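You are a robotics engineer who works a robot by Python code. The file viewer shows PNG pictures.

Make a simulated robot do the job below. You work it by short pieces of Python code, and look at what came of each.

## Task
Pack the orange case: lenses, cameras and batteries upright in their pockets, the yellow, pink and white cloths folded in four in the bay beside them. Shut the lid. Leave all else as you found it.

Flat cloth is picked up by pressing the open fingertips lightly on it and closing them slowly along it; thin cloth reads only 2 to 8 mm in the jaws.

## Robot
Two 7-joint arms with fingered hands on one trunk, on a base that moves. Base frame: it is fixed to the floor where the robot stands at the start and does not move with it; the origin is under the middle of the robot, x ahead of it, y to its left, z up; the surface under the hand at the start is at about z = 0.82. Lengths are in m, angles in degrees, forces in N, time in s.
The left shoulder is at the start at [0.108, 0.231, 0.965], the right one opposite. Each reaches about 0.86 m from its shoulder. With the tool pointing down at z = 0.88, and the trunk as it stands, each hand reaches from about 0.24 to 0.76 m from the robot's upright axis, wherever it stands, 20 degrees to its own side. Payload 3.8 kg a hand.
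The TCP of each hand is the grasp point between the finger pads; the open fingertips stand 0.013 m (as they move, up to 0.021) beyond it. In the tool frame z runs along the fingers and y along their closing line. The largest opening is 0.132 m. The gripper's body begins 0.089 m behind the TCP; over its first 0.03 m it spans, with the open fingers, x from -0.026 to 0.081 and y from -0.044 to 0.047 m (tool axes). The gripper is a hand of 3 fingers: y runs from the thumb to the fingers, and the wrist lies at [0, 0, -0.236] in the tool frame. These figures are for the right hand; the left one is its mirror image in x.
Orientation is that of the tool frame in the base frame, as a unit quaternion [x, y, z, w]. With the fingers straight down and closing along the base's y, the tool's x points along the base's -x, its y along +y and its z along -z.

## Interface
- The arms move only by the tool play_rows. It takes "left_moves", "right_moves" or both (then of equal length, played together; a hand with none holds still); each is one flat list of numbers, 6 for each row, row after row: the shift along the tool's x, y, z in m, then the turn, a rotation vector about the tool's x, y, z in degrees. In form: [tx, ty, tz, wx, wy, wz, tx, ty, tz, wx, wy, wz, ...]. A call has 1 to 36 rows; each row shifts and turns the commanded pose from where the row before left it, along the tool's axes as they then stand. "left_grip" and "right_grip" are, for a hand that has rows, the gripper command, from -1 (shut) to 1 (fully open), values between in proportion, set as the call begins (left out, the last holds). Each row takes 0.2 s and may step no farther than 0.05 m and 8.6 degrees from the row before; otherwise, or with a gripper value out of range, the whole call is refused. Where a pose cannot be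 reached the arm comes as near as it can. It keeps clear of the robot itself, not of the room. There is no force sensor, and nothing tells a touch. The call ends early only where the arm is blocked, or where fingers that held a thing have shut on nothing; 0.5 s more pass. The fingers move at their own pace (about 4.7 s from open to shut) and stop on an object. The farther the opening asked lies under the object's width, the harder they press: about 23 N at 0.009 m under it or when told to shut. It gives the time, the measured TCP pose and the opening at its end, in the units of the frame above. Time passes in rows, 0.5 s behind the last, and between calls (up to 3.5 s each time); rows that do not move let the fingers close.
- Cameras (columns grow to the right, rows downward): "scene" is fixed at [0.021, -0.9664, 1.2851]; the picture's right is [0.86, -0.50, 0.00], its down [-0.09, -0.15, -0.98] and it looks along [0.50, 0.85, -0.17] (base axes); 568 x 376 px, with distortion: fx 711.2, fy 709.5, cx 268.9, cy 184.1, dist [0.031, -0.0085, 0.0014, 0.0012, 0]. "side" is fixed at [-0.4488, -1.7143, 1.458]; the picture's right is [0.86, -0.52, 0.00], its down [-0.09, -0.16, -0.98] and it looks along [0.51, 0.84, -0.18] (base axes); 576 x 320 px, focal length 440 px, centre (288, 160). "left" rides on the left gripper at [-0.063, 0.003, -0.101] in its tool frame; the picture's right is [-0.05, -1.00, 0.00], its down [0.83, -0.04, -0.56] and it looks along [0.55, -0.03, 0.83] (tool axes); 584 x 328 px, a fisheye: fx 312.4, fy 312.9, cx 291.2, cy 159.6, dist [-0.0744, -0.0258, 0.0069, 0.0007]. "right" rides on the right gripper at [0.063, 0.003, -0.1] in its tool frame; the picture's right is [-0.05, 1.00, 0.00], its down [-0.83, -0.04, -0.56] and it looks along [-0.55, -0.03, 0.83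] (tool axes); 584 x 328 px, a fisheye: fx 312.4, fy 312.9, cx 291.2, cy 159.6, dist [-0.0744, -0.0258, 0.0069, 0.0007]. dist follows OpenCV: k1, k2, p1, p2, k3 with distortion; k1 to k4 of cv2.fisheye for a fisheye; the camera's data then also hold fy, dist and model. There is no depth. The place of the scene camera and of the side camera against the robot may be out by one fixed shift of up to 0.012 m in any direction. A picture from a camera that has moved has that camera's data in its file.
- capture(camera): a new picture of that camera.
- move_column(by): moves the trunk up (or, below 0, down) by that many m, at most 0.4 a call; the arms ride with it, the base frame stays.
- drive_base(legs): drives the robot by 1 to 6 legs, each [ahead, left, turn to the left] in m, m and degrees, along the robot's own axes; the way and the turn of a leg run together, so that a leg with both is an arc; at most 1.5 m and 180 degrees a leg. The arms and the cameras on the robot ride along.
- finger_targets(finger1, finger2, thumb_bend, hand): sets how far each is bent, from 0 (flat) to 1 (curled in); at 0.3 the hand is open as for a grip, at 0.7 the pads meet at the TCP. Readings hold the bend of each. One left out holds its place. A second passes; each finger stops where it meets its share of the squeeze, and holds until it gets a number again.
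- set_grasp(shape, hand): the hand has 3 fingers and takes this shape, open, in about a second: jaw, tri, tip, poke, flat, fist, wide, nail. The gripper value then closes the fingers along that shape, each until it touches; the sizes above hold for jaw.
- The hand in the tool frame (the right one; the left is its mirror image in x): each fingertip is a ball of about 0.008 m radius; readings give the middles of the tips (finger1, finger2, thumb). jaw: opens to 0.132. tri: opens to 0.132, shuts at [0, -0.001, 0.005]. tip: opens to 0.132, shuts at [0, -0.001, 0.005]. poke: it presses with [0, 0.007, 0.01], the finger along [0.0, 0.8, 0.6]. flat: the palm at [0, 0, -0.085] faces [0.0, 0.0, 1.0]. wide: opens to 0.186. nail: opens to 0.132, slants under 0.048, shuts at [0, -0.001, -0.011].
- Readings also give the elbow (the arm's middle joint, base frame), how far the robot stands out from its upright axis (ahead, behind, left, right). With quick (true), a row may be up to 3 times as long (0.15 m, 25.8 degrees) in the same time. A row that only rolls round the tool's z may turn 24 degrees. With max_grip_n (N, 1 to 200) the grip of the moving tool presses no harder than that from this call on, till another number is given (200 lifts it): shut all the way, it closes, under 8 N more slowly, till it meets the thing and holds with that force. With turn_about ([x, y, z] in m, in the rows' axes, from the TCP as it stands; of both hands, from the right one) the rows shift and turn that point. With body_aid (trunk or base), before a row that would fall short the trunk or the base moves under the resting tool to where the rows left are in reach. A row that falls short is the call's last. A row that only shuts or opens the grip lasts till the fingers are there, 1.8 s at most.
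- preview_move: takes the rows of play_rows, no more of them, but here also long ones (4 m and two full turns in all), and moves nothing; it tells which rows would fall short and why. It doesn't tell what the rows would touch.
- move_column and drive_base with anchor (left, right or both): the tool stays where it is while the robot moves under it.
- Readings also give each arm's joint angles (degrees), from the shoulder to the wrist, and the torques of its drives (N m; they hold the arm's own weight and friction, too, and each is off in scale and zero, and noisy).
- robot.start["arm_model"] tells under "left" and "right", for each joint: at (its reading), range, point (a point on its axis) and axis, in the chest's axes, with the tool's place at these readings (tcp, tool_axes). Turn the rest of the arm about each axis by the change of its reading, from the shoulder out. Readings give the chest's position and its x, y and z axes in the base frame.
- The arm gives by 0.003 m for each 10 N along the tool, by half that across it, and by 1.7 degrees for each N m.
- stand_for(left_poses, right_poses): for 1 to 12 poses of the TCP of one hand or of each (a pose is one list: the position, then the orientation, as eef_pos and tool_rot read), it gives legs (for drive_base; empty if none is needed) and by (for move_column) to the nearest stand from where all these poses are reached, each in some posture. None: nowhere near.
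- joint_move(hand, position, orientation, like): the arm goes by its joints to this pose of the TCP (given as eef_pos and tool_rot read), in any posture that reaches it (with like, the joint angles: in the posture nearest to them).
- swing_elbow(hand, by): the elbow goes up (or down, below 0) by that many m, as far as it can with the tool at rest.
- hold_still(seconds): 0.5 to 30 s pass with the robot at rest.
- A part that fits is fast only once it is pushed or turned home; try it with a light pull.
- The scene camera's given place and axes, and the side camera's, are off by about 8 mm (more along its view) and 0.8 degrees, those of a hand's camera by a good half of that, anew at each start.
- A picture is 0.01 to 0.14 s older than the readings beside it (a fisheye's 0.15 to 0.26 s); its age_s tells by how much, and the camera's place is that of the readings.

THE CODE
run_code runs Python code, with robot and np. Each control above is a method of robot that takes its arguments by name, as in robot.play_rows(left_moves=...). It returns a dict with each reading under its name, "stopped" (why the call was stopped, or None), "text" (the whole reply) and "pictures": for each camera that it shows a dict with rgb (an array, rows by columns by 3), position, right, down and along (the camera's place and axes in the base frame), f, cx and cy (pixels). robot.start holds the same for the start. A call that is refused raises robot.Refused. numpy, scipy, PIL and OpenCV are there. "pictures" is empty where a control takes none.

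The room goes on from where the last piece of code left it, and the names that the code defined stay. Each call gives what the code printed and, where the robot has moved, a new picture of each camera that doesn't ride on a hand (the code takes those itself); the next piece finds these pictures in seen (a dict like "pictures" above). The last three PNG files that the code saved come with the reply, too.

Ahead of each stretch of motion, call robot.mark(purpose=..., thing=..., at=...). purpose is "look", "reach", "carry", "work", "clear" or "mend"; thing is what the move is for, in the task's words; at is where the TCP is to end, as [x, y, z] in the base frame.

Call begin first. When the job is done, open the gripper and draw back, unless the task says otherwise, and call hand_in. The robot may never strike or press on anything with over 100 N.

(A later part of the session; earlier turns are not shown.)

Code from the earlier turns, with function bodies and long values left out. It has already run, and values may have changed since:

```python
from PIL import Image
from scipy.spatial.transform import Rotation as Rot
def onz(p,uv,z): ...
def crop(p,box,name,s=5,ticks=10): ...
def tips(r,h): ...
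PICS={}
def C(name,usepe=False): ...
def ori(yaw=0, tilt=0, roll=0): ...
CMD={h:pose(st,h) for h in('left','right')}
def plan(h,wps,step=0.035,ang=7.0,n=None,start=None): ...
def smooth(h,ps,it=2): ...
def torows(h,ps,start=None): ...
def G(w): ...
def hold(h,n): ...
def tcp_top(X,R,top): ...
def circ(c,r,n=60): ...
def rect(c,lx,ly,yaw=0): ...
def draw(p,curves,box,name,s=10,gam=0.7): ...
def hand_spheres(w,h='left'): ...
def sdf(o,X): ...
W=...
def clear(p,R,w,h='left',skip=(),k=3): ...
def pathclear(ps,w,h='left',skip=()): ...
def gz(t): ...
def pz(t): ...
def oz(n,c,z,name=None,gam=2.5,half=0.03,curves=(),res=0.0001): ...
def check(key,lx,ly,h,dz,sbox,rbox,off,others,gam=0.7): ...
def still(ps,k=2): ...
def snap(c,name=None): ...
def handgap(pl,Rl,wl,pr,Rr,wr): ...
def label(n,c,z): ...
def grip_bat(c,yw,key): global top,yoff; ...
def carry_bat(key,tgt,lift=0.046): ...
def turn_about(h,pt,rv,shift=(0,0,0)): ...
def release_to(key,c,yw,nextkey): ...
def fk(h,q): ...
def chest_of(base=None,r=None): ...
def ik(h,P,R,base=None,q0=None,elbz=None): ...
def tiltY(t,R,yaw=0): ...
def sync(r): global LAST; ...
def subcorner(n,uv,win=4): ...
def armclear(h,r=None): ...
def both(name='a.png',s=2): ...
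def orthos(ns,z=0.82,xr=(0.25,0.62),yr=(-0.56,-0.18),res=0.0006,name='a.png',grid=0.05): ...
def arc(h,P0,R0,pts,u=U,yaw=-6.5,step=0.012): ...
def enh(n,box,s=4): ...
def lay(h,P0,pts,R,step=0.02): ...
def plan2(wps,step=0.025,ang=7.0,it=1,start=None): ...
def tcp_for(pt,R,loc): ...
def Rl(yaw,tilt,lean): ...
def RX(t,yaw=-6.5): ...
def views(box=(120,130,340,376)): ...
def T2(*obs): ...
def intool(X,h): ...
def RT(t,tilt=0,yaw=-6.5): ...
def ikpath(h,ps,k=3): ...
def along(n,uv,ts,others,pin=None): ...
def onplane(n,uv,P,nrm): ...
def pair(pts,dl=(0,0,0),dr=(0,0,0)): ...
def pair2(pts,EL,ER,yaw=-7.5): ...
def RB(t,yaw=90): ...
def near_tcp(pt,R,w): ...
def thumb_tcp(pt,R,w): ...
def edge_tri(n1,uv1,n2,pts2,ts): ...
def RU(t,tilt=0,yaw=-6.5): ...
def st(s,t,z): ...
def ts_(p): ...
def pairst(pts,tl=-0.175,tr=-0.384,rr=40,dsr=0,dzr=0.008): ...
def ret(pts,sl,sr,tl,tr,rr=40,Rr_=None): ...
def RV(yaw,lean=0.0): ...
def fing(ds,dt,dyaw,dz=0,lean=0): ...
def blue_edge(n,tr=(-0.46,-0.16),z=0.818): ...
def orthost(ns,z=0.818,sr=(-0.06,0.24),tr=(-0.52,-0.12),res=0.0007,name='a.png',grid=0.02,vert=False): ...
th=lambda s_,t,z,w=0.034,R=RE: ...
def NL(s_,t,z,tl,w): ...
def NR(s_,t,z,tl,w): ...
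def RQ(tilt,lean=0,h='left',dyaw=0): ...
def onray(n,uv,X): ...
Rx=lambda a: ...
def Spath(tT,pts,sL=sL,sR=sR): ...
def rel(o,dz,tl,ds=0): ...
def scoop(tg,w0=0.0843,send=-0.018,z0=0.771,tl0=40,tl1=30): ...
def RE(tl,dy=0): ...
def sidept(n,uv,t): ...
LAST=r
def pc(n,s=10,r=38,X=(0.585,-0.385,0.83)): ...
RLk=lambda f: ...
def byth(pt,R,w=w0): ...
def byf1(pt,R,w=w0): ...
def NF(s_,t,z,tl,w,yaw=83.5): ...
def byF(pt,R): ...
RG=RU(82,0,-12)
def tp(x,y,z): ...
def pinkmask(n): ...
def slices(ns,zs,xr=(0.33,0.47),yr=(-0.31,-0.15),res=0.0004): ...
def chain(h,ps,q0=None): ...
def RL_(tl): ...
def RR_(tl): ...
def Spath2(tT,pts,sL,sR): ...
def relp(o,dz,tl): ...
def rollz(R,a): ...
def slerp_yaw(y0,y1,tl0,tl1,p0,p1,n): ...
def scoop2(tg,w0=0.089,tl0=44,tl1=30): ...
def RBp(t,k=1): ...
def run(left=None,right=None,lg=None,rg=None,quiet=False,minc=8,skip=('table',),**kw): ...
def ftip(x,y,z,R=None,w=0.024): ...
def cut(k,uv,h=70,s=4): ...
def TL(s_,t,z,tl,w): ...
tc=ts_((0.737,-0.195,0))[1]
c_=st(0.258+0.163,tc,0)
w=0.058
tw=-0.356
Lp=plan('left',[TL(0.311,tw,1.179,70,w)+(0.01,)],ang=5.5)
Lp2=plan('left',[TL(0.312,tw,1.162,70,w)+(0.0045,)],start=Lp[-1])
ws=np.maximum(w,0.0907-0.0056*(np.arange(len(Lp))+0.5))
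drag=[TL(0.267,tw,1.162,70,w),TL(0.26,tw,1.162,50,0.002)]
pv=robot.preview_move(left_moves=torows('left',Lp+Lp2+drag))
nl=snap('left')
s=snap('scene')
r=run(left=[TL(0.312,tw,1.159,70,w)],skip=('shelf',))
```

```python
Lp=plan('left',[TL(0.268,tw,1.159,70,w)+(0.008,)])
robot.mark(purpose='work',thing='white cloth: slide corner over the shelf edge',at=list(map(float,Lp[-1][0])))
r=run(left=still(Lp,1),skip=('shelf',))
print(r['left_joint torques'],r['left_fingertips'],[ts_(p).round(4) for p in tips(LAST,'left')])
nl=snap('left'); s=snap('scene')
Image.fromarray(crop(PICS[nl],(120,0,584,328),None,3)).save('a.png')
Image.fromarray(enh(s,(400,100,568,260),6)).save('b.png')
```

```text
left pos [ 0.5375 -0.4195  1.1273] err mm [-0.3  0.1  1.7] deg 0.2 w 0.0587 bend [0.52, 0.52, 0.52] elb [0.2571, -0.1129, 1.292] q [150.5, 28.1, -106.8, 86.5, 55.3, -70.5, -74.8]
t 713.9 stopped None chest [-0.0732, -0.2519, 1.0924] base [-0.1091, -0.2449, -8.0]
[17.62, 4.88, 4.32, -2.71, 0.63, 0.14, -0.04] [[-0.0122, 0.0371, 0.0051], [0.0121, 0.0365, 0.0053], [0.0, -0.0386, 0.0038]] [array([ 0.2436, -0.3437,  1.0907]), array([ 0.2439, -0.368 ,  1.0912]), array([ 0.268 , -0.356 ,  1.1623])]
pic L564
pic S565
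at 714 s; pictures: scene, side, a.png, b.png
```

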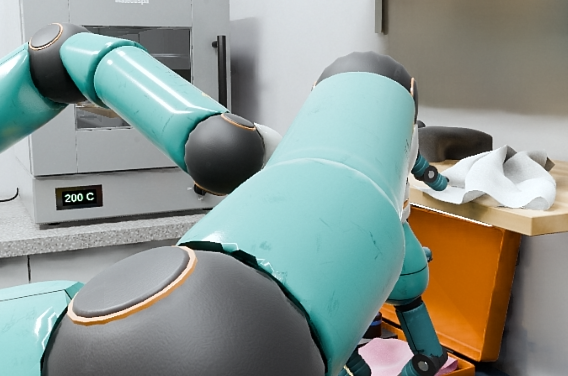

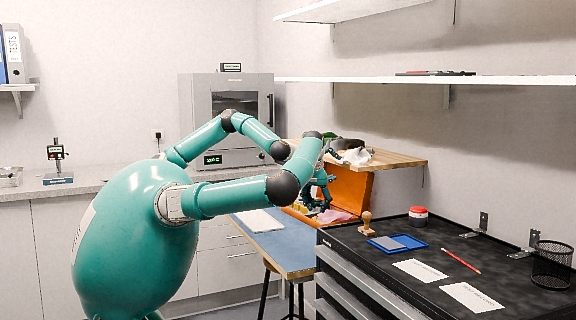

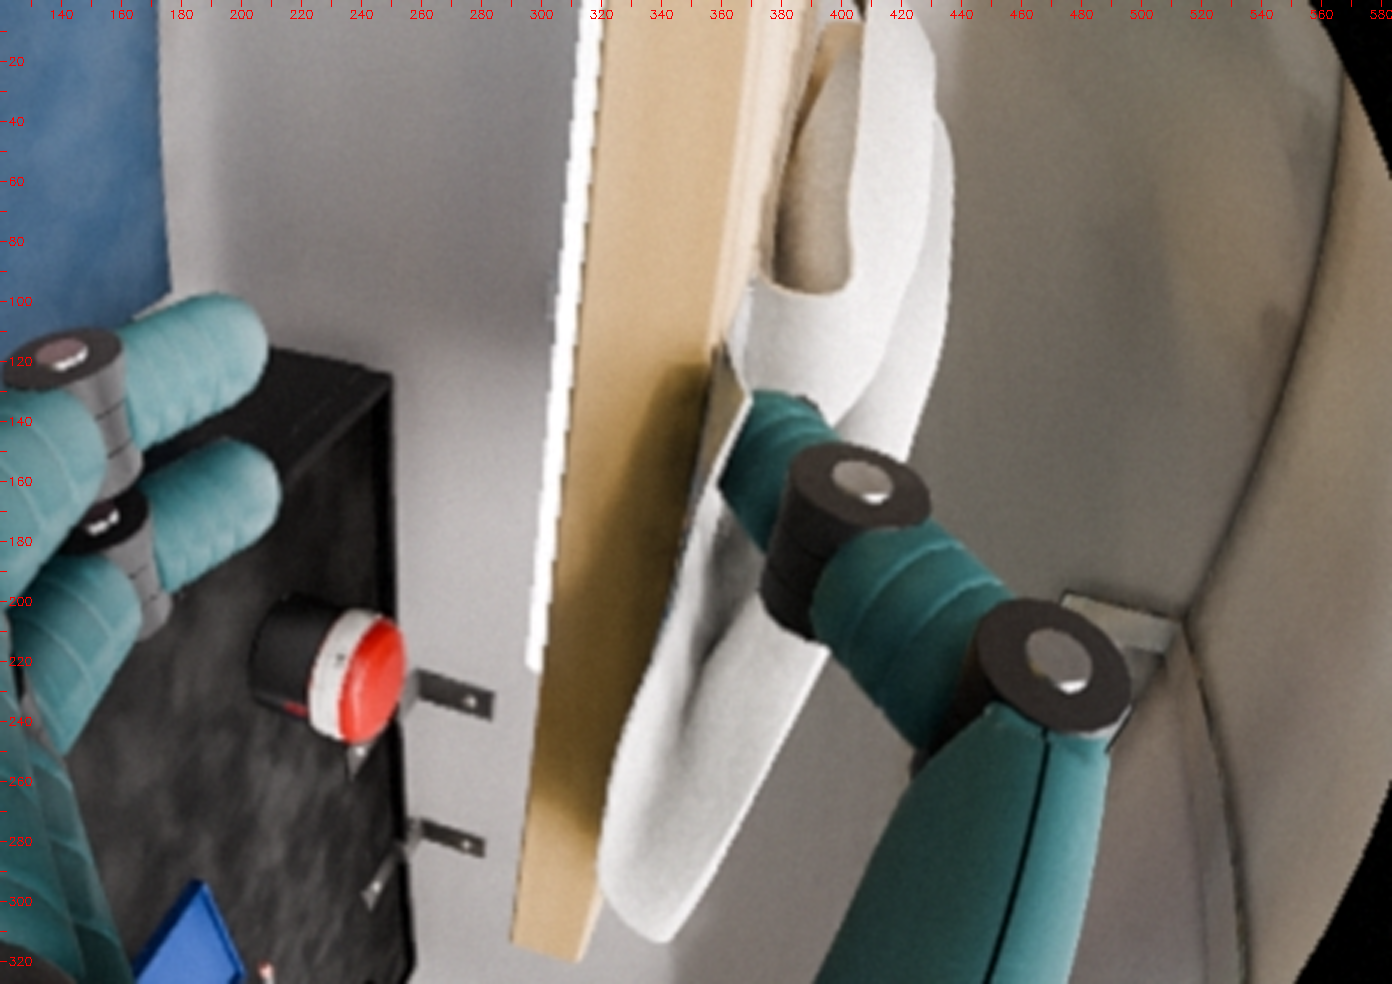

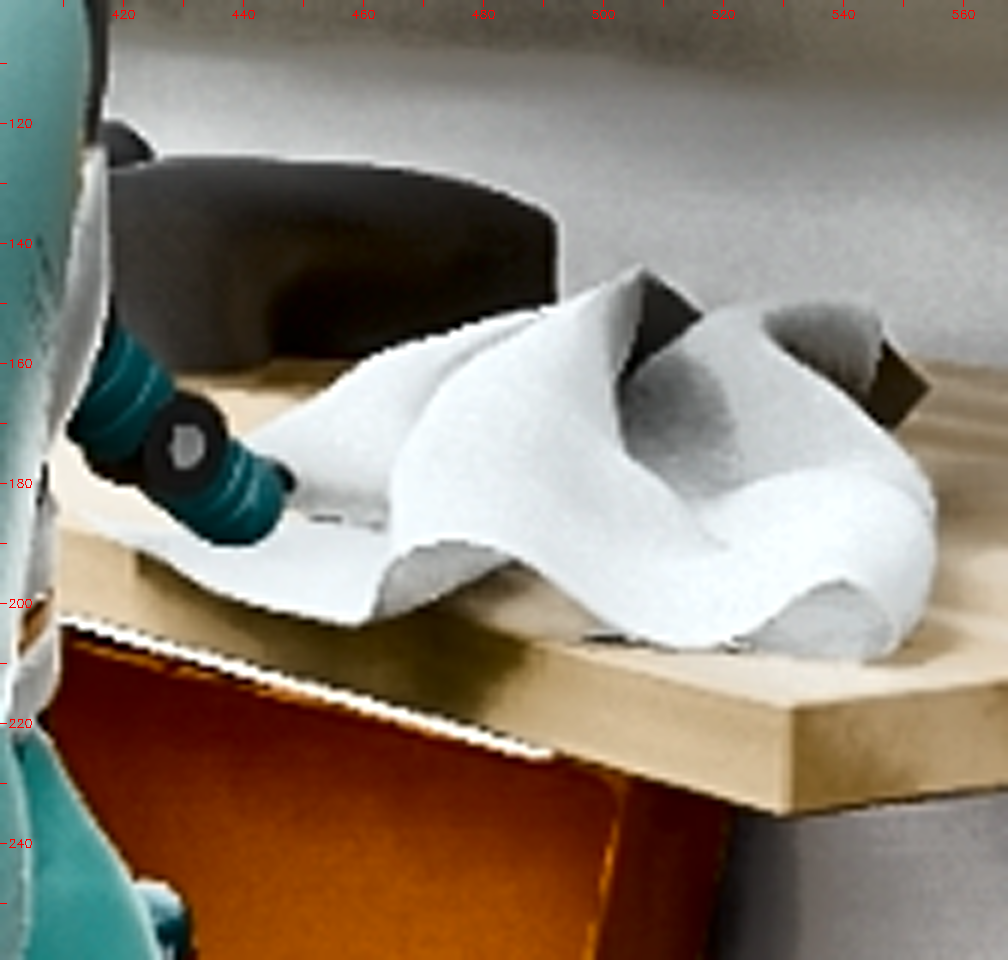

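```python
X=T2(('L564',(370,133)),('S565',(410,184))); print(ts_(X))
X=T2(('L564',(360,115)),('S565',(421,191))); print(ts_(X))
Lp=[]; ws=[]
for i in range(12):
    w_=max(0.0,0.058-0.0056*(i+0.5)); ws.append(w_)
    Lp.append(TL(np.interp(i,[-1,5,7,10],[0.268,0.263,0.2605,0.257]),tw,np.interp(i,[-1,2,8,11],[1.159,1.160,1.161,1.164]),np.interp(i,[-1,5,7,10],[70,62,57,50]),w_))
print([ts_(p+R.apply([0,(w_/2+0.008),0.005])).tolist() for (p,R),w_ in zip(Lp,ws)])
robot.mark(purpose='reach',thing='white cloth corner',at=list(map(float,Lp[-1][0])))
r=run(left=still(Lp,2),lg=-1,skip=('shelf',))
print(r['left_joint torques'],r['left_fingertips'],[ts_(p).round(4) for p in tips(LAST,'left')])
nl=snap('left'); s=snap('scene')
Image.fromarray(crop(PICS[nl],(120,0,584,328),None,3)).save('a.png')
Image.fromarray(enh(s,(400,100,568,260),6)).save('b.png')
```

```text
[ 0.5315 -0.3995  1.1599] [0.0009, 0.0009]
[ 0.2431 -0.3368  1.1599]
[ 0.545  -0.4021  1.153 ] [0.0007, 0.0007]
[ 0.2568 -0.3378  1.153 ]
[[0.2422, -0.356, 1.0926], [0.242, -0.356, 1.0987], [0.242, -0.356, 1.1048], [0.2423, -0.356, 1.1106], [0.2428, -0.356, 1.1163], [0.2436, -0.356, 1.1219], [0.2435, -0.356, 1.1278], [0.2439, -0.356, 1.1335], [0.2449, -0.356, 1.1389], [0.2462, -0.356, 1.1449], [0.2475, -0.356, 1.1501], [0.2475, -0.356, 1.1511]]
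left pos [ 0.5347 -0.4195  1.1603] err mm [-0.3 -0.2 -0.1] deg 0.3 w 0.0115 bend [0.73, 0.73, 0.58] elb [0.2529, -0.1182, 1.294] q [150.4, 27.5, -96.4, 67.1, 81.6, -73.1, -104.4]
t 717.2 stopped None chest [-0.073, -0.252, 1.0923] base [-0.1091, -0.2448, -8.0]
[22.83, 6.66, 4.76, -4.17, -0.61, 0.29, -0.04] [[-0.0127, 0.0002, 0.0064], [0.012, 0.0001, 0.0065], [-0.0002, -0.0291, 0.0038]] [array([ 0.2534, -0.3436,  1.1561]), array([ 0.2534, -0.3683,  1.156 ]), array([ 0.2701, -0.3562,  1.1802])]
pic L566
pic S567
at 718 s; pictures: scene, side, a.png, b.png
```

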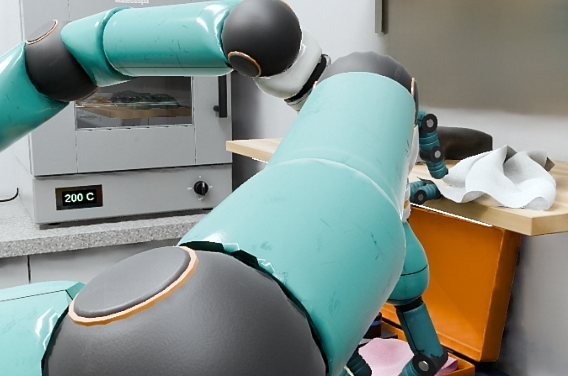

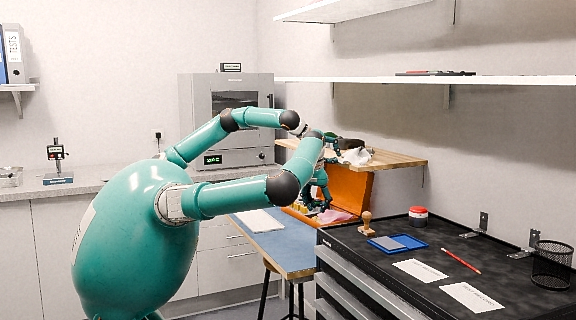

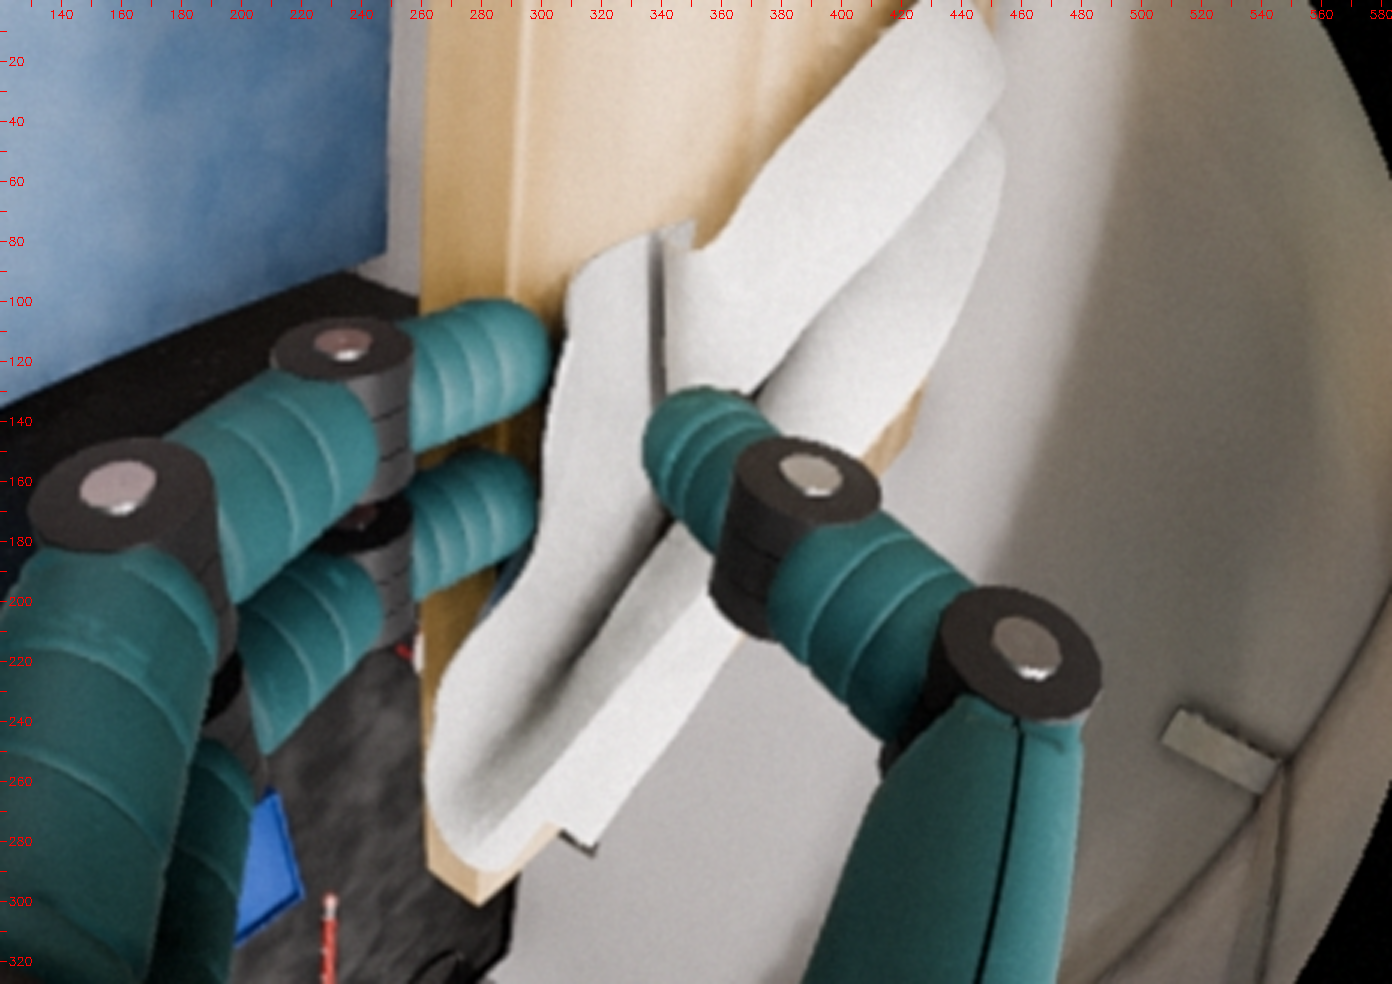

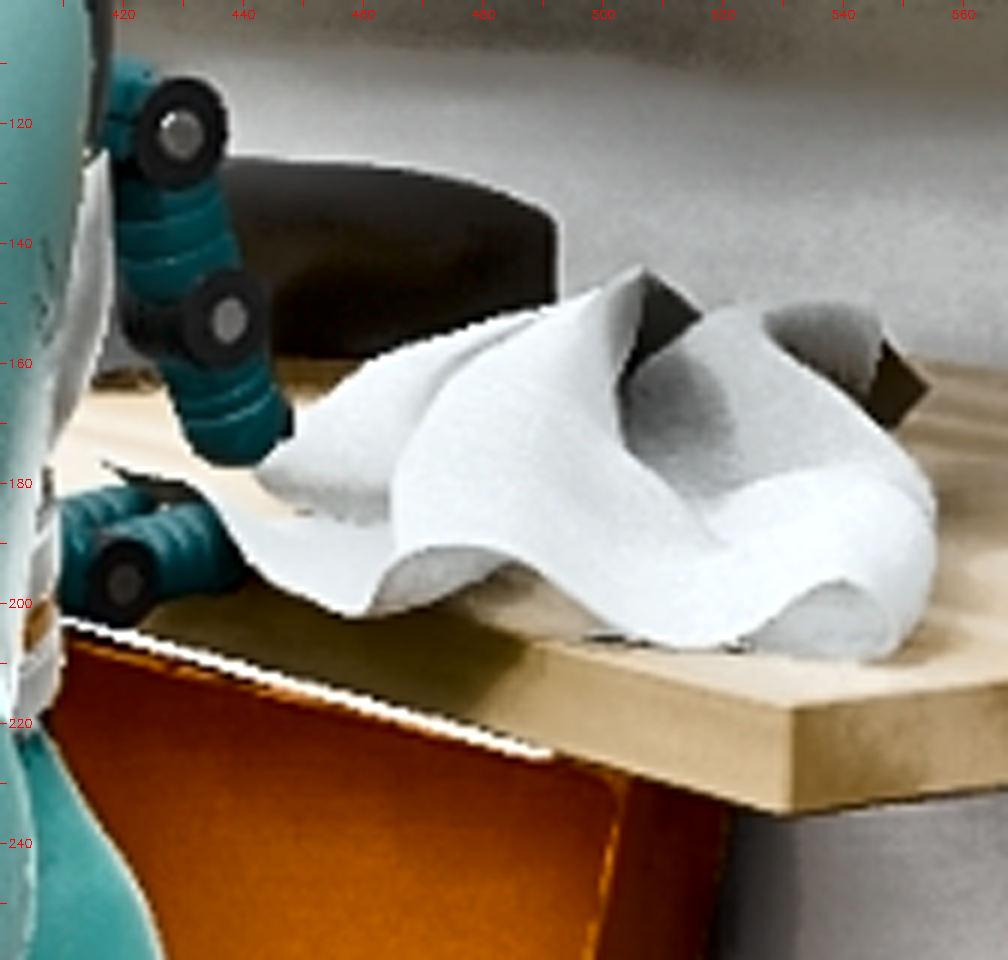

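```python
for uv in [(340,80),(341,130),(320,200)]: print(uv,ts_(onz(C('L566'),[uv],1.157)[0]))
X=T2(('L566',(310,95)),('S567',(417,177))); print(ts_(X))
w=0.046
p0=CMD['left']
A_=TL(0.268,tw,1.181,50,w)
Lp=plan('left',[A_+(0.001,)],n=1)
Lp=Lp+[Lp[-1]]*max(0,7-len(Lp))
Lp+=plan('left',[TL(0.274,tw,1.176,64,w)+(0.01,),TL(0.281,tw,1.166,68,w)+(0.008,),TL(0.282,tw,1.1595,68,w)+(0.004,)],ang=5,start=Lp[-1])
Lp+=[Lp[-1]]
Lp+=plan('left',[TL(0.263,tw,1.1595,68,w)+(0.0065,)],start=Lp[-1])
Lp+=plan('left',[TL(0.265,tw,1.174,68,w)+(0.008,)],start=Lp[-1])
for i,(p,R) in enumerate(Lp):
    fy=min(w/2+0.008,0.0028*(i+0.5))
    print(i,ts_(p+R.apply([0,-(w/2+0.008),0.004])),ts_(p+R.apply([0,fy,0.005])))
```

```text
(340, 80) [ 0.2923 -0.3389  1.157 ]
(341, 130) [ 0.2996 -0.3687  1.157 ]
(320, 200) [ 0.287  -0.4092  1.157 ]
[ 0.5431 -0.3975  1.167 ] [0.0, 0.0]
[ 0.2544 -0.3334  1.167 ]
0 [ 0.2708 -0.356   1.1815] [ 0.2508 -0.356   1.156 ]
1 [ 0.2699 -0.356   1.1813] [ 0.248  -0.356   1.1537]
2 [ 0.2689 -0.356   1.1812] [ 0.2453 -0.356   1.1514]
3 [ 0.268 -0.356  1.181] [ 0.2425 -0.356   1.1491]
4 [ 0.268 -0.356  1.181] [ 0.2407 -0.356   1.147 ]
5 [ 0.268 -0.356  1.181] [ 0.2389 -0.356   1.1448]
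6 [ 0.268 -0.356  1.181] [ 0.2371 -0.356   1.1427]
7 [ 0.2701 -0.356   1.1795] [ 0.2409 -0.356   1.1365]
8 [ 0.2721 -0.356   1.1778] [ 0.245  -0.356   1.1302]
9 [ 0.274 -0.356  1.176] [ 0.2496 -0.356   1.1238]
10 [ 0.2775 -0.356   1.171 ] [ 0.2539 -0.356   1.1154]
11 [ 0.281 -0.356  1.166] [ 0.2587 -0.356   1.1081]
12 [ 0.2815 -0.356   1.1628] [ 0.2592 -0.356   1.1049]
13 [ 0.282  -0.356   1.1595] [ 0.2597 -0.356   1.1016]
14 [ 0.282  -0.356   1.1595] [ 0.2597 -0.356   1.1016]
15 [ 0.2757 -0.356   1.1595] [ 0.2534 -0.356   1.1016]
16 [ 0.2693 -0.356   1.1595] [ 0.247  -0.356   1.1016]
17 [ 0.263  -0.356   1.1595] [ 0.2407 -0.356   1.1016]
18 [ 0.264  -0.356   1.1668] [ 0.2417 -0.356   1.1089]
19 [ 0.265 -0.356  1.174] [ 0.2427 -0.356   1.1161]
at 718 s; pictures: none, as the robot has not moved
```

```python
robot.mark(purpose='mend',thing='white cloth: slide corner farther out',at=list(map(float,Lp[-1][0])))
r=run(left=still(Lp,1),lg=G(w),skip=('shelf',))
print(r['left_joint torques'],r['left_fingertips'],[ts_(p).round(4) for p in tips(LAST,'left')])
nl=snap('left'); s=snap('scene')
Image.fromarray(crop(PICS[nl],(120,0,584,328),None,3)).save('a.png')
Image.fromarray(enh(s,(400,100,568,260),6)).save('b.png')
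```

```text
left pos [ 0.5352 -0.4189  1.1465] err mm [-0.7  0.5 -0.3] deg 0.2 w 0.046 bend [0.56, 0.56, 0.56] elb [0.2509, -0.1101, 1.302] q [152.1, 28.9, -105.6, 84.5, 60.1, -69.7, -79.5]
t 722.6 stopped None chest [-0.0731, -0.2522, 1.0932] base [-0.1091, -0.2449, -8.0]
[21.66, 6.79, 4.9, -4.79, -0.69, -0.03, -0.11] [[-0.0118, 0.0307, 0.0048], [0.0122, 0.0313, 0.0056], [0.0002, -0.0319, 0.0044]] [array([ 0.242 , -0.3438,  1.1162]), array([ 0.2424, -0.3678,  1.1154]), array([ 0.265 , -0.3559,  1.1744])]
pic L568
pic S569
at 723 s; pictures: scene, side, a.png, b.png
```

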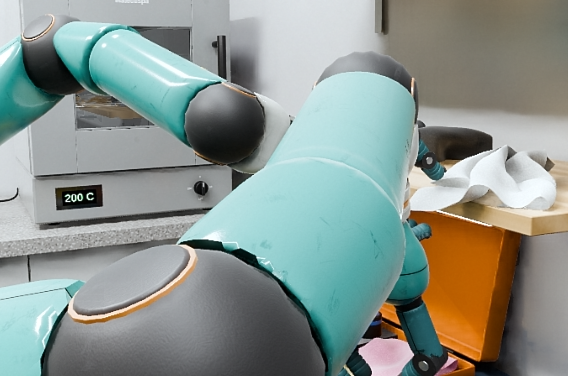

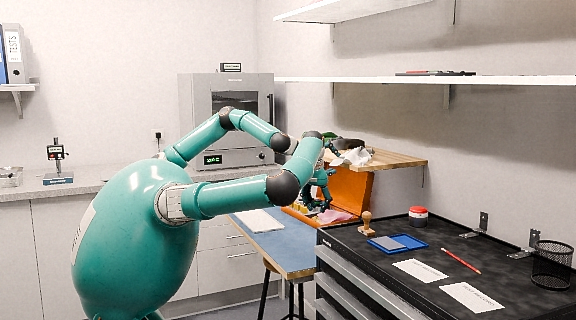

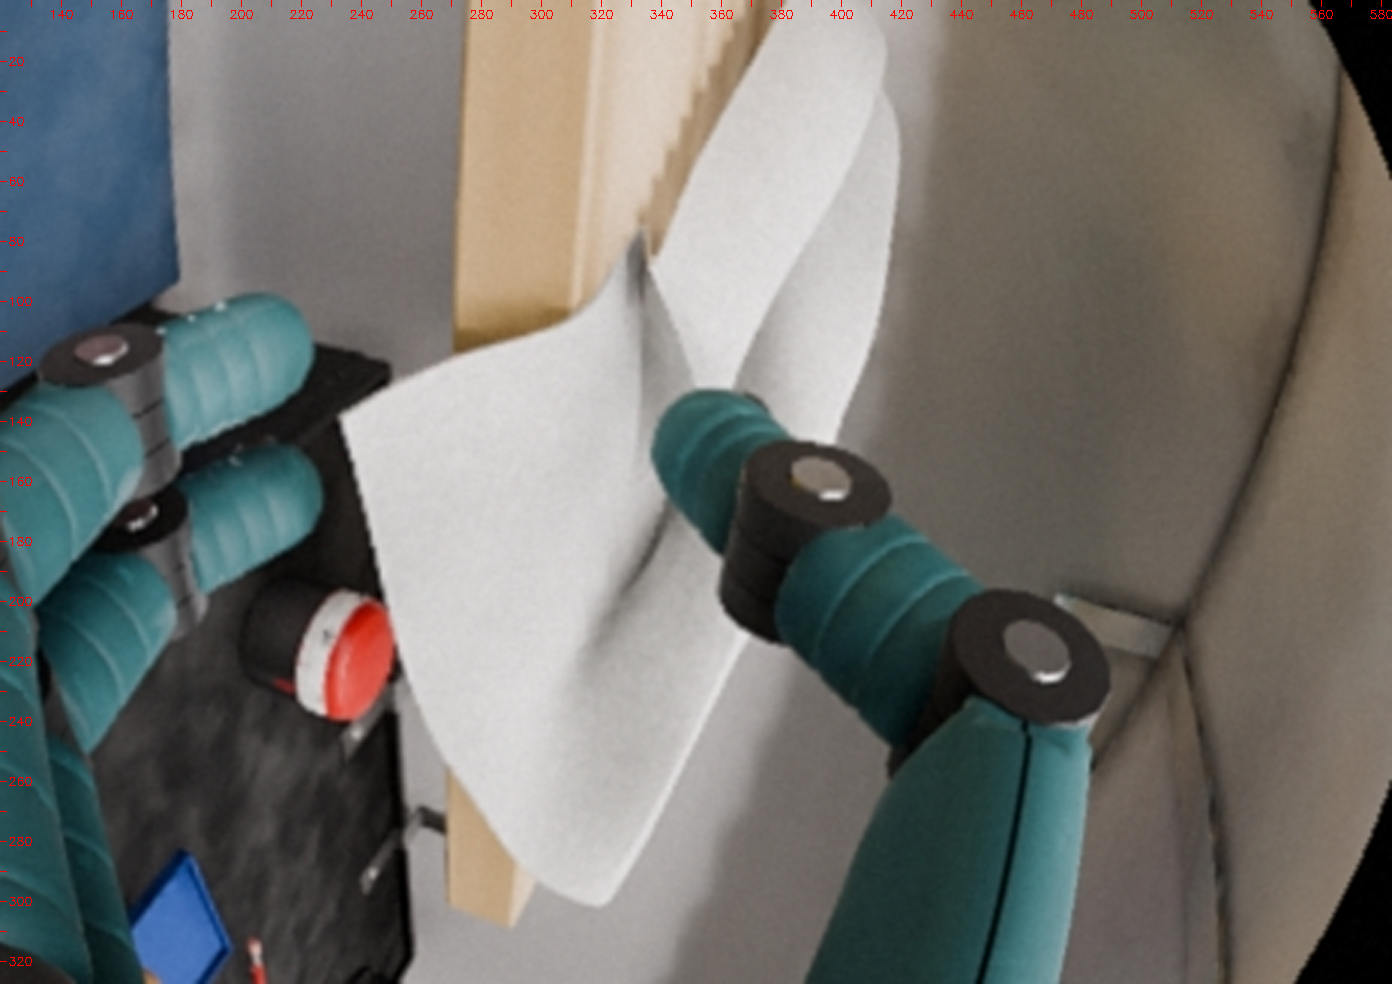

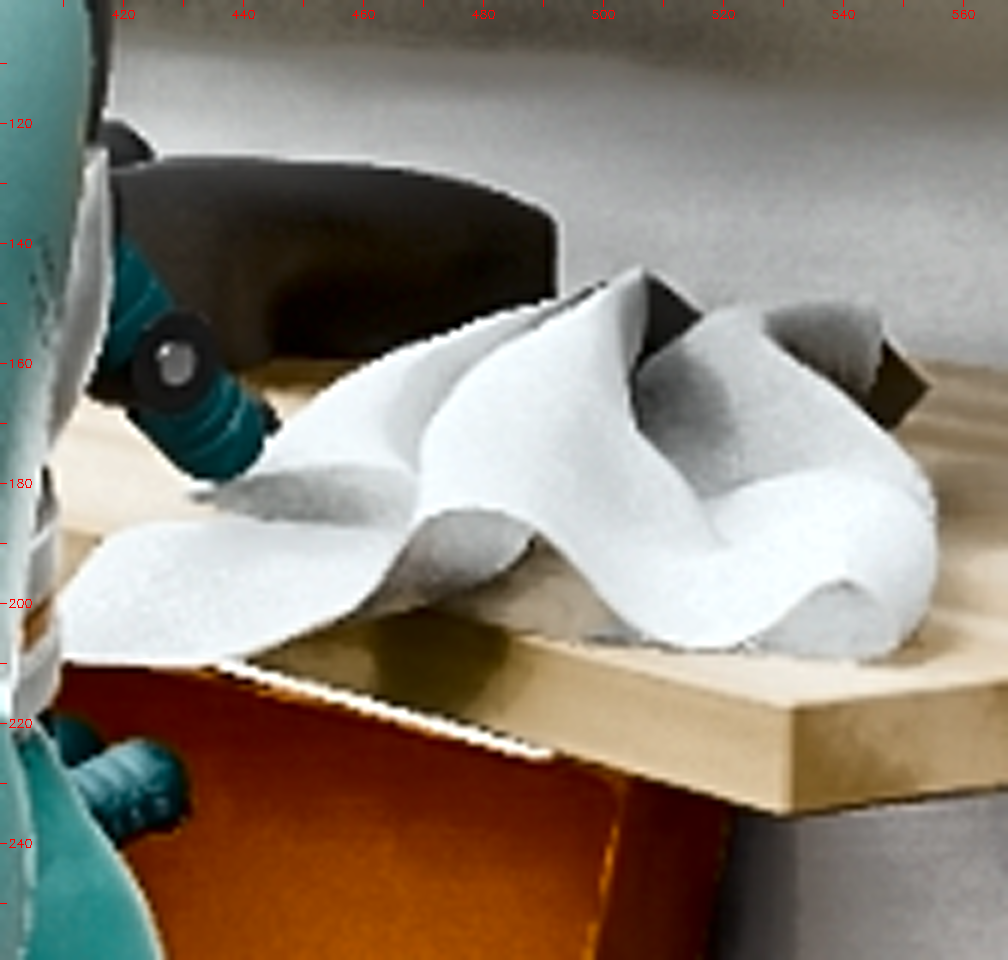

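```python
SE=[(400,209.5),(410,210),(425,210),(437,209),(450,204),(460,199),(466,190)]
for uv in [(233,137),(242,175),(252,215),(268,255),(290,285)]:
    X=edge_tri('L568',uv,'S569',SE,np.arange(0.06,0.25,0.0005)); print('   ',ts_(X).round(4))
for uv in [(233,137),(270,118),(310,105)]:
    X=edge_tri('L568',uv,'S569',[(400,209),(409,200),(414,192),(421,188),(434,186)],np.arange(0.06,0.25,0.0005)); print(' left edge  ',ts_(X).round(4))
```

```text
(233, 137) [ 0.5184 -0.405   1.1354] px 0.0 [404. 210.]
    [ 0.2307 -0.3437  1.1354]
(242, 175) [ 0.5174 -0.4206  1.1378] px 0.0 [413. 210.]
    [ 0.2315 -0.3593  1.1378]
(252, 215) [ 0.5154 -0.4393  1.1411] px 0.1 [425. 210.]
    [ 0.2316 -0.3781  1.1411]
(268, 255) [ 0.5135 -0.4623  1.1477] px 0.2 [440. 208.]
    [ 0.2323 -0.4012  1.1477]
(290, 285) [ 0.5132 -0.4841  1.1584] px 0.1 [457. 200.]
    [ 0.2345 -0.4228  1.1584]
(233, 137) [ 0.5161 -0.403   1.137 ] px 0.2 [401. 208.]
 left edge   [ 0.2282 -0.342   1.137 ]
(270, 118) [ 0.5291 -0.4017  1.1443] px 0.2 [409. 200.]
 left edge   [ 0.241  -0.3392  1.1443]
(310, 105) [ 0.5423 -0.4013  1.1542] px 0.0 [419. 189.]
 left edge   [ 0.254  -0.3373  1.1542]
at 723 s; pictures: none, as the robot has not moved
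```

```python
tw=-0.359
Lp=[]
for i in range(10):
    w_=max(0.0,0.046-0.0056*(i+0.5))
    Lp.append(NL(np.interp(i,[-1,0,1,8,9],[0.242,0.2445,0.2455,0.2455,0.246]),np.interp(i,[-1,1],[-0.356,tw]),np.interp(i,[-1,0,2,4,6,8,9],[1.116,1.121,1.133,1.145,1.155,1.160,1.160]),np.interp(i,[-1,0,2,4,6,8],[68,66,62,57,52,50]),w_))
    p,R=Lp[-1]; print(ts_(p+R.apply([0,-(w_/2+0.008),0.004])),clear(p,R,w_,'left')[0])
robot.mark(purpose='reach',thing='white cloth corner',at=list(map(float,Lp[-1][0])))
r=run(left=still(Lp,2),lg=-1,skip=('shelf',))
print(r['left_joint torques'],r['left_fingertips'],[ts_(p).round(4) for p in tips(LAST,'left')])
nl=snap('left'); s=snap('scene')
Image.fromarray(crop(PICS[nl],(120,0,584,328),None,3)).save('a.png')
Image.fromarray(enh(s,(380,100,568,260),6)).save('b.png')
```

```text
[ 0.2677 -0.3575  1.1755] ('shelf', 11.4)
[ 0.2681 -0.359   1.1756] ('shelf', 6.8)
[ 0.2672 -0.359   1.1759] ('shelf', 4.7)
[ 0.2662 -0.359   1.176 ] ('shelf', 4.5)
[ 0.2647 -0.359   1.1764] ('shelf', 4.5)
[ 0.2628 -0.359   1.176 ] ('shelf', 4.5)
[ 0.2605 -0.359   1.1758] ('shelf', 4.7)
[ 0.2573 -0.359   1.1737] ('shelf', 5.3)
[ 0.255  -0.359   1.1729] ('shelf', 6.3)
[ 0.2555 -0.359   1.1729] ('shelf', 5.9)
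left pos [ 0.5327 -0.4223  1.1689] err mm [-0.5 -0.2 -0.4] deg 0.1 w 0.0 bend [0.73, 0.71, 0.7] elb [0.2499, -0.121, 1.298] q [151.1, 27.0, -96.3, 65.6, 82.7, -73.4, -105.3]
t 725.5 stopped None chest [-0.0728, -0.2522, 1.0932] base [-0.1091, -0.2449, -8.0]
[22.38, 6.33, 4.97, -4.01, -0.52, 0.28, -0.03] [[-0.0124, -0.0011, 0.0046], [0.0118, 0.0032, 0.0058], [-0.0005, -0.0062, 0.0044]] [array([ 0.2511, -0.3469,  1.1668]), array([ 0.2493, -0.3711,  1.1627]), array([ 0.2542, -0.3588,  1.1708])]
pic L570
pic S571
at 726 s; pictures: scene, side, a.png, b.png
```

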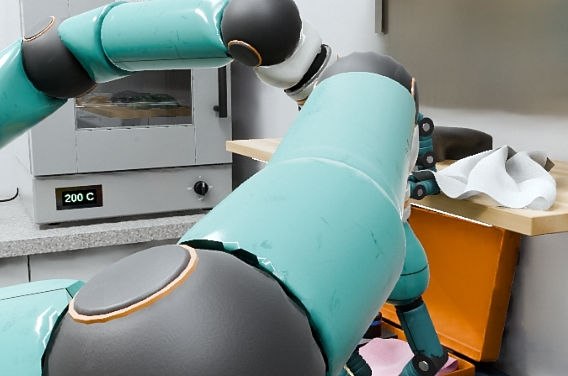

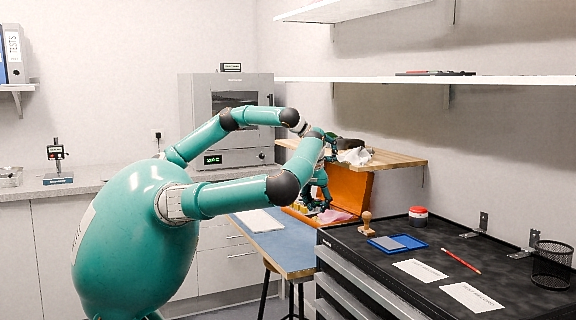

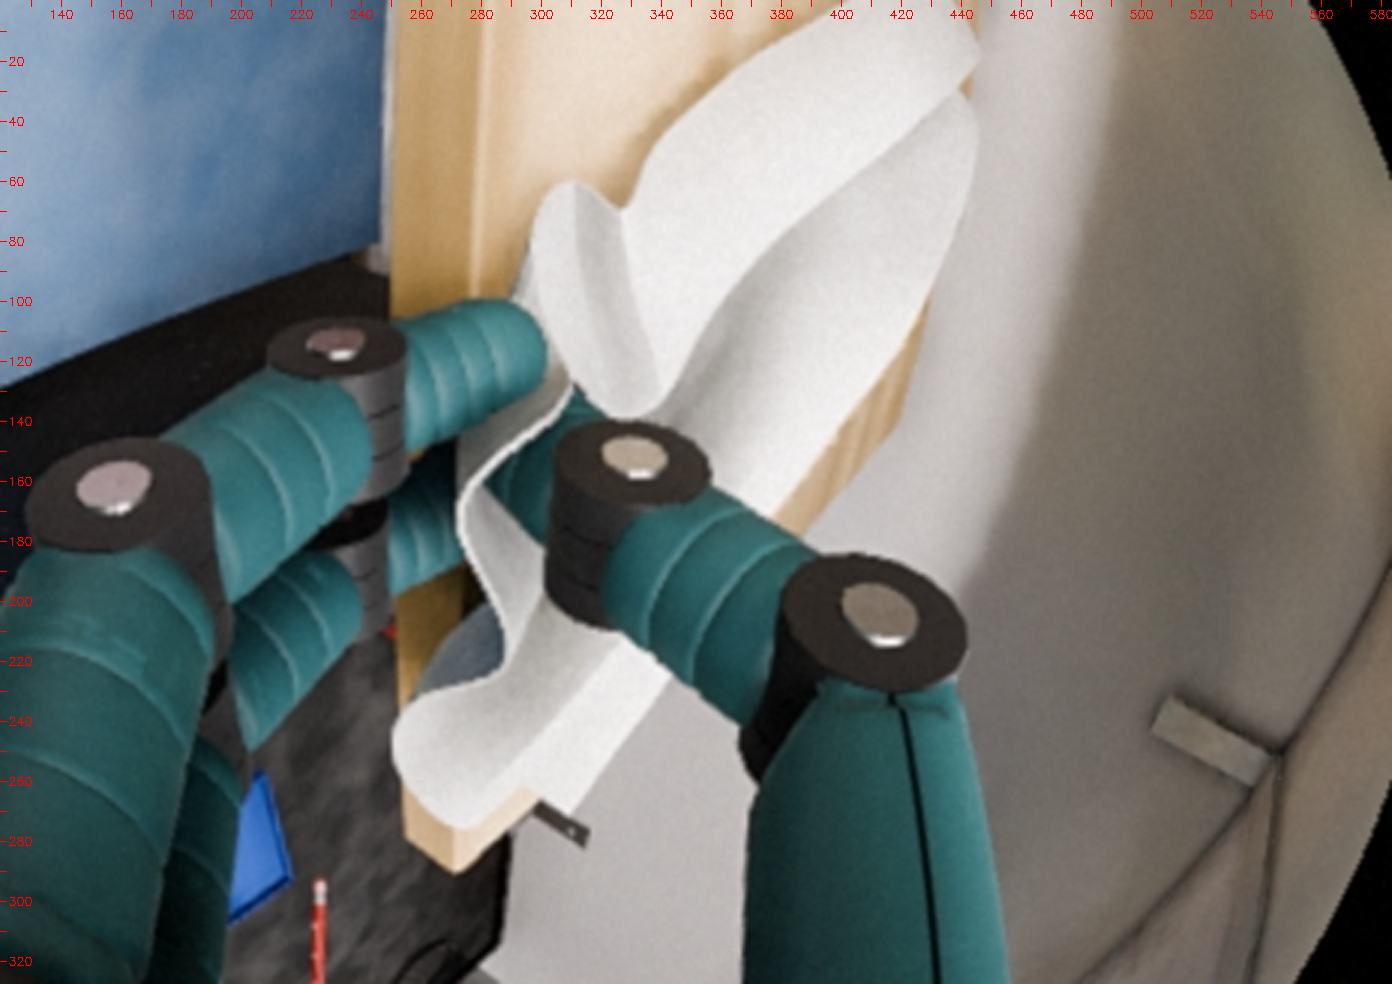

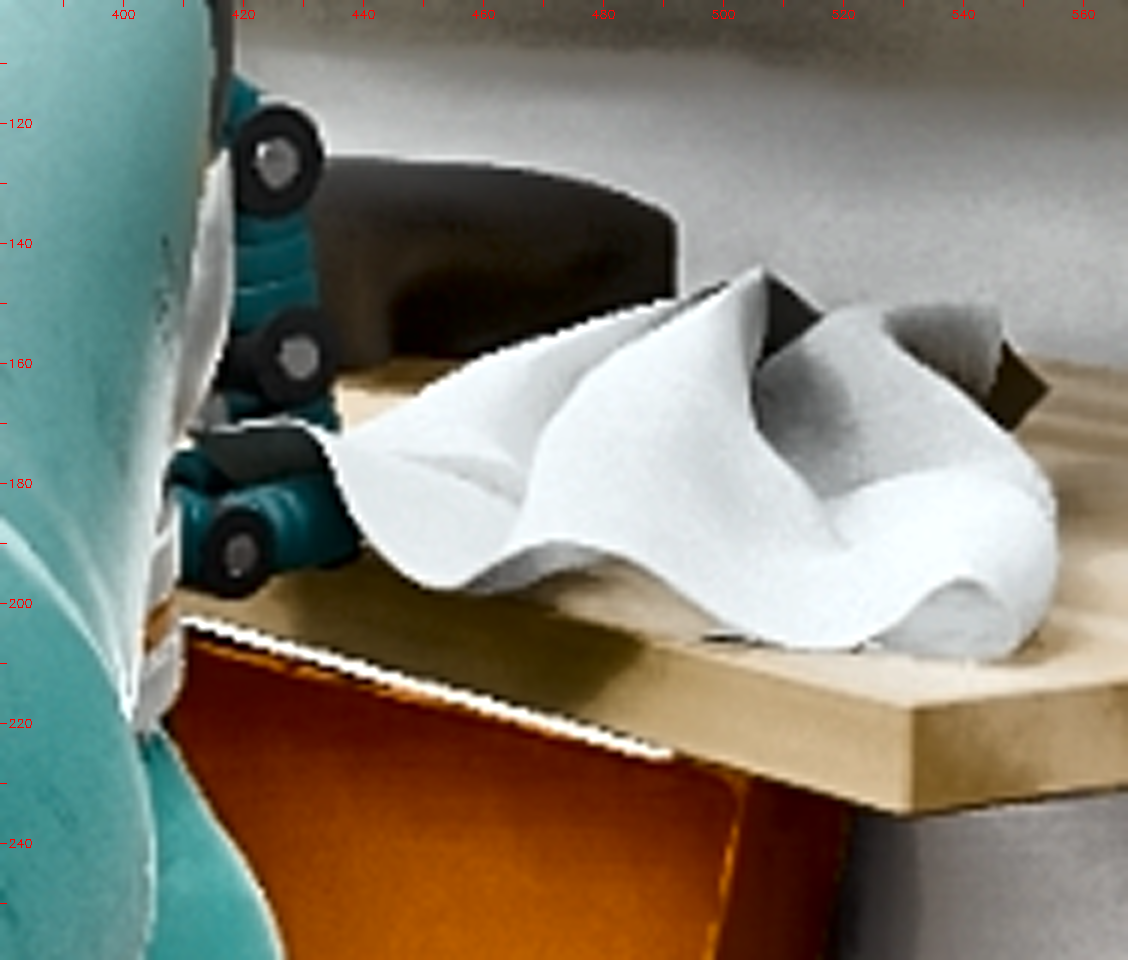

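```python
def LY(tl,y): return tiltY(tl,ori(y),-6.5)
Lw=[(st(0.215,-0.356,1.19),LY(46,87),0.014),(st(0.13,-0.338,1.205),LY(33,110),0.022),(st(0.06,-0.295,1.205),LY(19,143),0.022),(st(0.055,-0.225,1.20),LY(10,176),0.02),(st(0.083,-0.186,1.195),LY(5,200),0.016)]
Lp=smooth('left',plan('left',Lw,ang=7.9),2)
Rw=[(st(0.09,-0.51,1.045),tiltY(8,Rot.from_euler('x',30,degrees=True)*ori(-30),-6.5),0.01),(st(0.10,-0.47,1.045),RU(58,4,-6),0.02),(np.array([0.405,-0.345,1.035]),RG,0.03)]
Rp=smooth('right',plan('right',Rw,ang=7.6),2)
print(len(Lp),len(Rp))
N=max(len(Lp),len(Rp)+2)
Lp=Lp+[Lp[-1]]*(N-len(Lp)); Rp=hold('right',N-len(Rp))+Rp
print([round(handgap(*a,0,*b,0.05),3) for a,b in zip(Lp,Rp)])
print([(round(ts_(a[0])[1],2),round(ts_(b[0])[1],2)) for a,b in zip(Lp,Rp)])
print(pathclear(Lp,0,'left'),pathclear(Rp,0.05,'right'))
for x in ikpath('left',Lp,4): print(x)
for x in ikpath('right',Rp,3): print(x)
pv=robot.preview_move(left_moves=torows('left',Lp),right_moves=torows('right',Rp)); print(pv['text'][:200])
```

```text
22 23
[0.098, 0.097, 0.104, 0.115, 0.121, 0.123, 0.128, 0.134, 0.14, 0.149, 0.16, 0.168, 0.175, 0.184, 0.196, 0.209, 0.224, 0.237, 0.242, 0.238, 0.228, 0.213, 0.197, 0.18, 0.164]
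[(np.float64(-0.36), np.float64(-0.49)), (np.float64(-0.36), np.float64(-0.49)), (np.float64(-0.36), np.float64(-0.49)), (np.float64(-0.35), np.float64(-0.5)), (np.float64(-0.35), np.float64(-0.5)), (np.float64(-0.35), np.float64(-0.5)), (np.float64(-0.34), np.float64(-0.5)), (np.float64(-0.34), np.float64(-0.51)), (np.float64(-0.33), np.float64(-0.51)), (np.float64(-0.32), np.float64(-0.51)), (np.float64(-0.31), np.float64(-0.5)), (np.float64(-0.3), np.float64(-0.5)), (np.float64(-0.29), np.float64(-0.49)), (np.float64(-0.28), np.float64(-0.49)), (np.float64(-0.27), np.float64(-0.49)), (np.float64(-0.25), np.float64(-0.48)), (np.float64(-0.24), np.float64(-0.48)), (np.float64(-0.23), np.float64(-0.47)), (np.float64(-0.22), np.float64(-0.46)), (np.float64(-0.21), np.float64(-0.44)), (np.float64(-0.2), np.float64(-0.41)), (np.float64(-0.19), np.float64(-0.38)), (np.float64(-0.19), np.float64(-0.35)), (np.float64(-0.19), np.float64(-0.33)), (np.float64(-0.19), np.float64(-0.3))]
[('shelf', 18.8), ('upper', 166.2), ('chest', 240.6), ('stamp', 244.7)] [('chest', 51.7), ('stamp', 70.1), ('shelf', 107.1), ('table', 174.7)]
(3, [155, 29, -93, 68, 91, -81, -99], 0.0, [0.237, -0.11, 1.319])
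(7, [158, 34, -90, 73, 102, -89, -81], 0.0, [0.226, -0.087, 1.339])
(11, [161, 39, -90, 77, 115, -94, -55], 0.0, [0.218, -0.056, 1.353])
(15, [162, 46, -93, 81, 124, -96, -32], 0.0, [0.215, -0.015, 1.357])
(19, [162, 51, -98, 79, 129, -98, -15], 0.0, [0.217, 0.012, 1.352])
(23, [161, 52, -101, 76, 130, -99, -8], 0.0, [0.22, 0.017, 1.348])
(24, [161, 52, -101, 76, 130, -99, -8], 0.0, [0.22, 0.017, 1.348])
(2, [112, 81, -62, 102, 109, -90, -59], 0.0, [0.106, -0.759, 1.178])
(5, [110, 84, -62, 99, 118, -87, -46], 0.0, [0.089, -0.769, 1.177])
(8, [108, 89, -62, 97, 126, -82, -32], 0.0, [0.066, -0.781, 1.175])
(11, [106, 88, -64, 93, 135, -81, -19], 0.0, [0.072, -0.779, 1.169])
(14, [104, 88, -66, 91, 143, -77, -5], 0.0, [0.07, -0.782, 1.163])
(17, [101, 90, -68, 93, 152, -70, 8], 0.0, [0.061, -0.787, 1.158])
(20, [97, 87, -68, 99, 160, -56, 12], 0.0, [0.072, -0.785, 1.142])
(23, [89, 77, -61, 104, 164, -39, 10], 0.0, [0.108, -0.769, 1.097])
(24, [86, 72, -59, 105, 164, -35, 10], 0.0, [0.122, -0.76, 1.075])
every row is in reach
left fingertips at the last pose, as now bent (base frame): [[0.378, -0.234, 1.189], [0.402, -0.23, 1.19], [0.387, -0.226, 1.191]]
right fingertips at the last pose, as now bent
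at 726 s; pictures: scene, side
```

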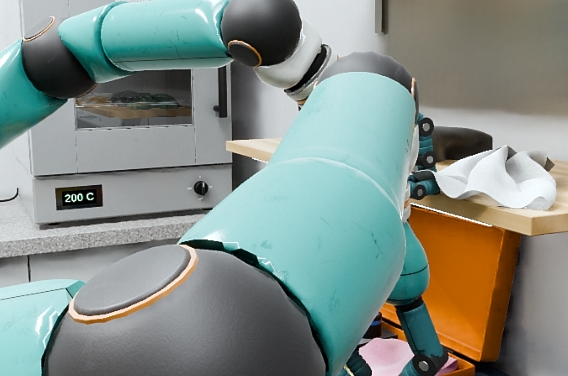

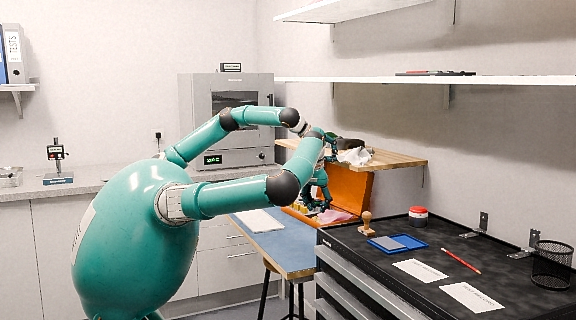

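```python
robot.mark(purpose='carry',thing='white cloth',at=list(map(float,Lp[-1][0])))
restL,restR=Lp[9:],Rp[9:]
r=run(left=Lp[:9],right=Rp[:9],lg=-1,rg=G(0.05),skip=())
nl,nr,s=views((300,100,568,376))
```

```text
left pos [ 0.4055 -0.3769  1.2052] err mm [-0.8  0.6  0.4] deg 0.3 w 0.0 bend [0.73, 0.72, 0.7] elb [0.232, -0.0821, 1.3329] q [156.4, 34.5, -84.6, 73.7, 101.6, -93.7, -73.4]
right pos [ 0.3592 -0.5506  1.0446] err mm [-1.8  1.2  0.4] deg 0.2 w 0.0498 bend [0.55, 0.55, 0.55] elb [0.0671, -0.7809, 1.17] q [105.4, 88.6, -59.1, 97.8, 125.5, -82.9, -31.2]
t 727.8 stopped None chest [-0.0728, -0.252, 1.0921] base [-0.1091, -0.2449, -8.0]
pic L572
pic R573
pic S574
at 728 s; pictures: scene, side, a.png, b.png
```

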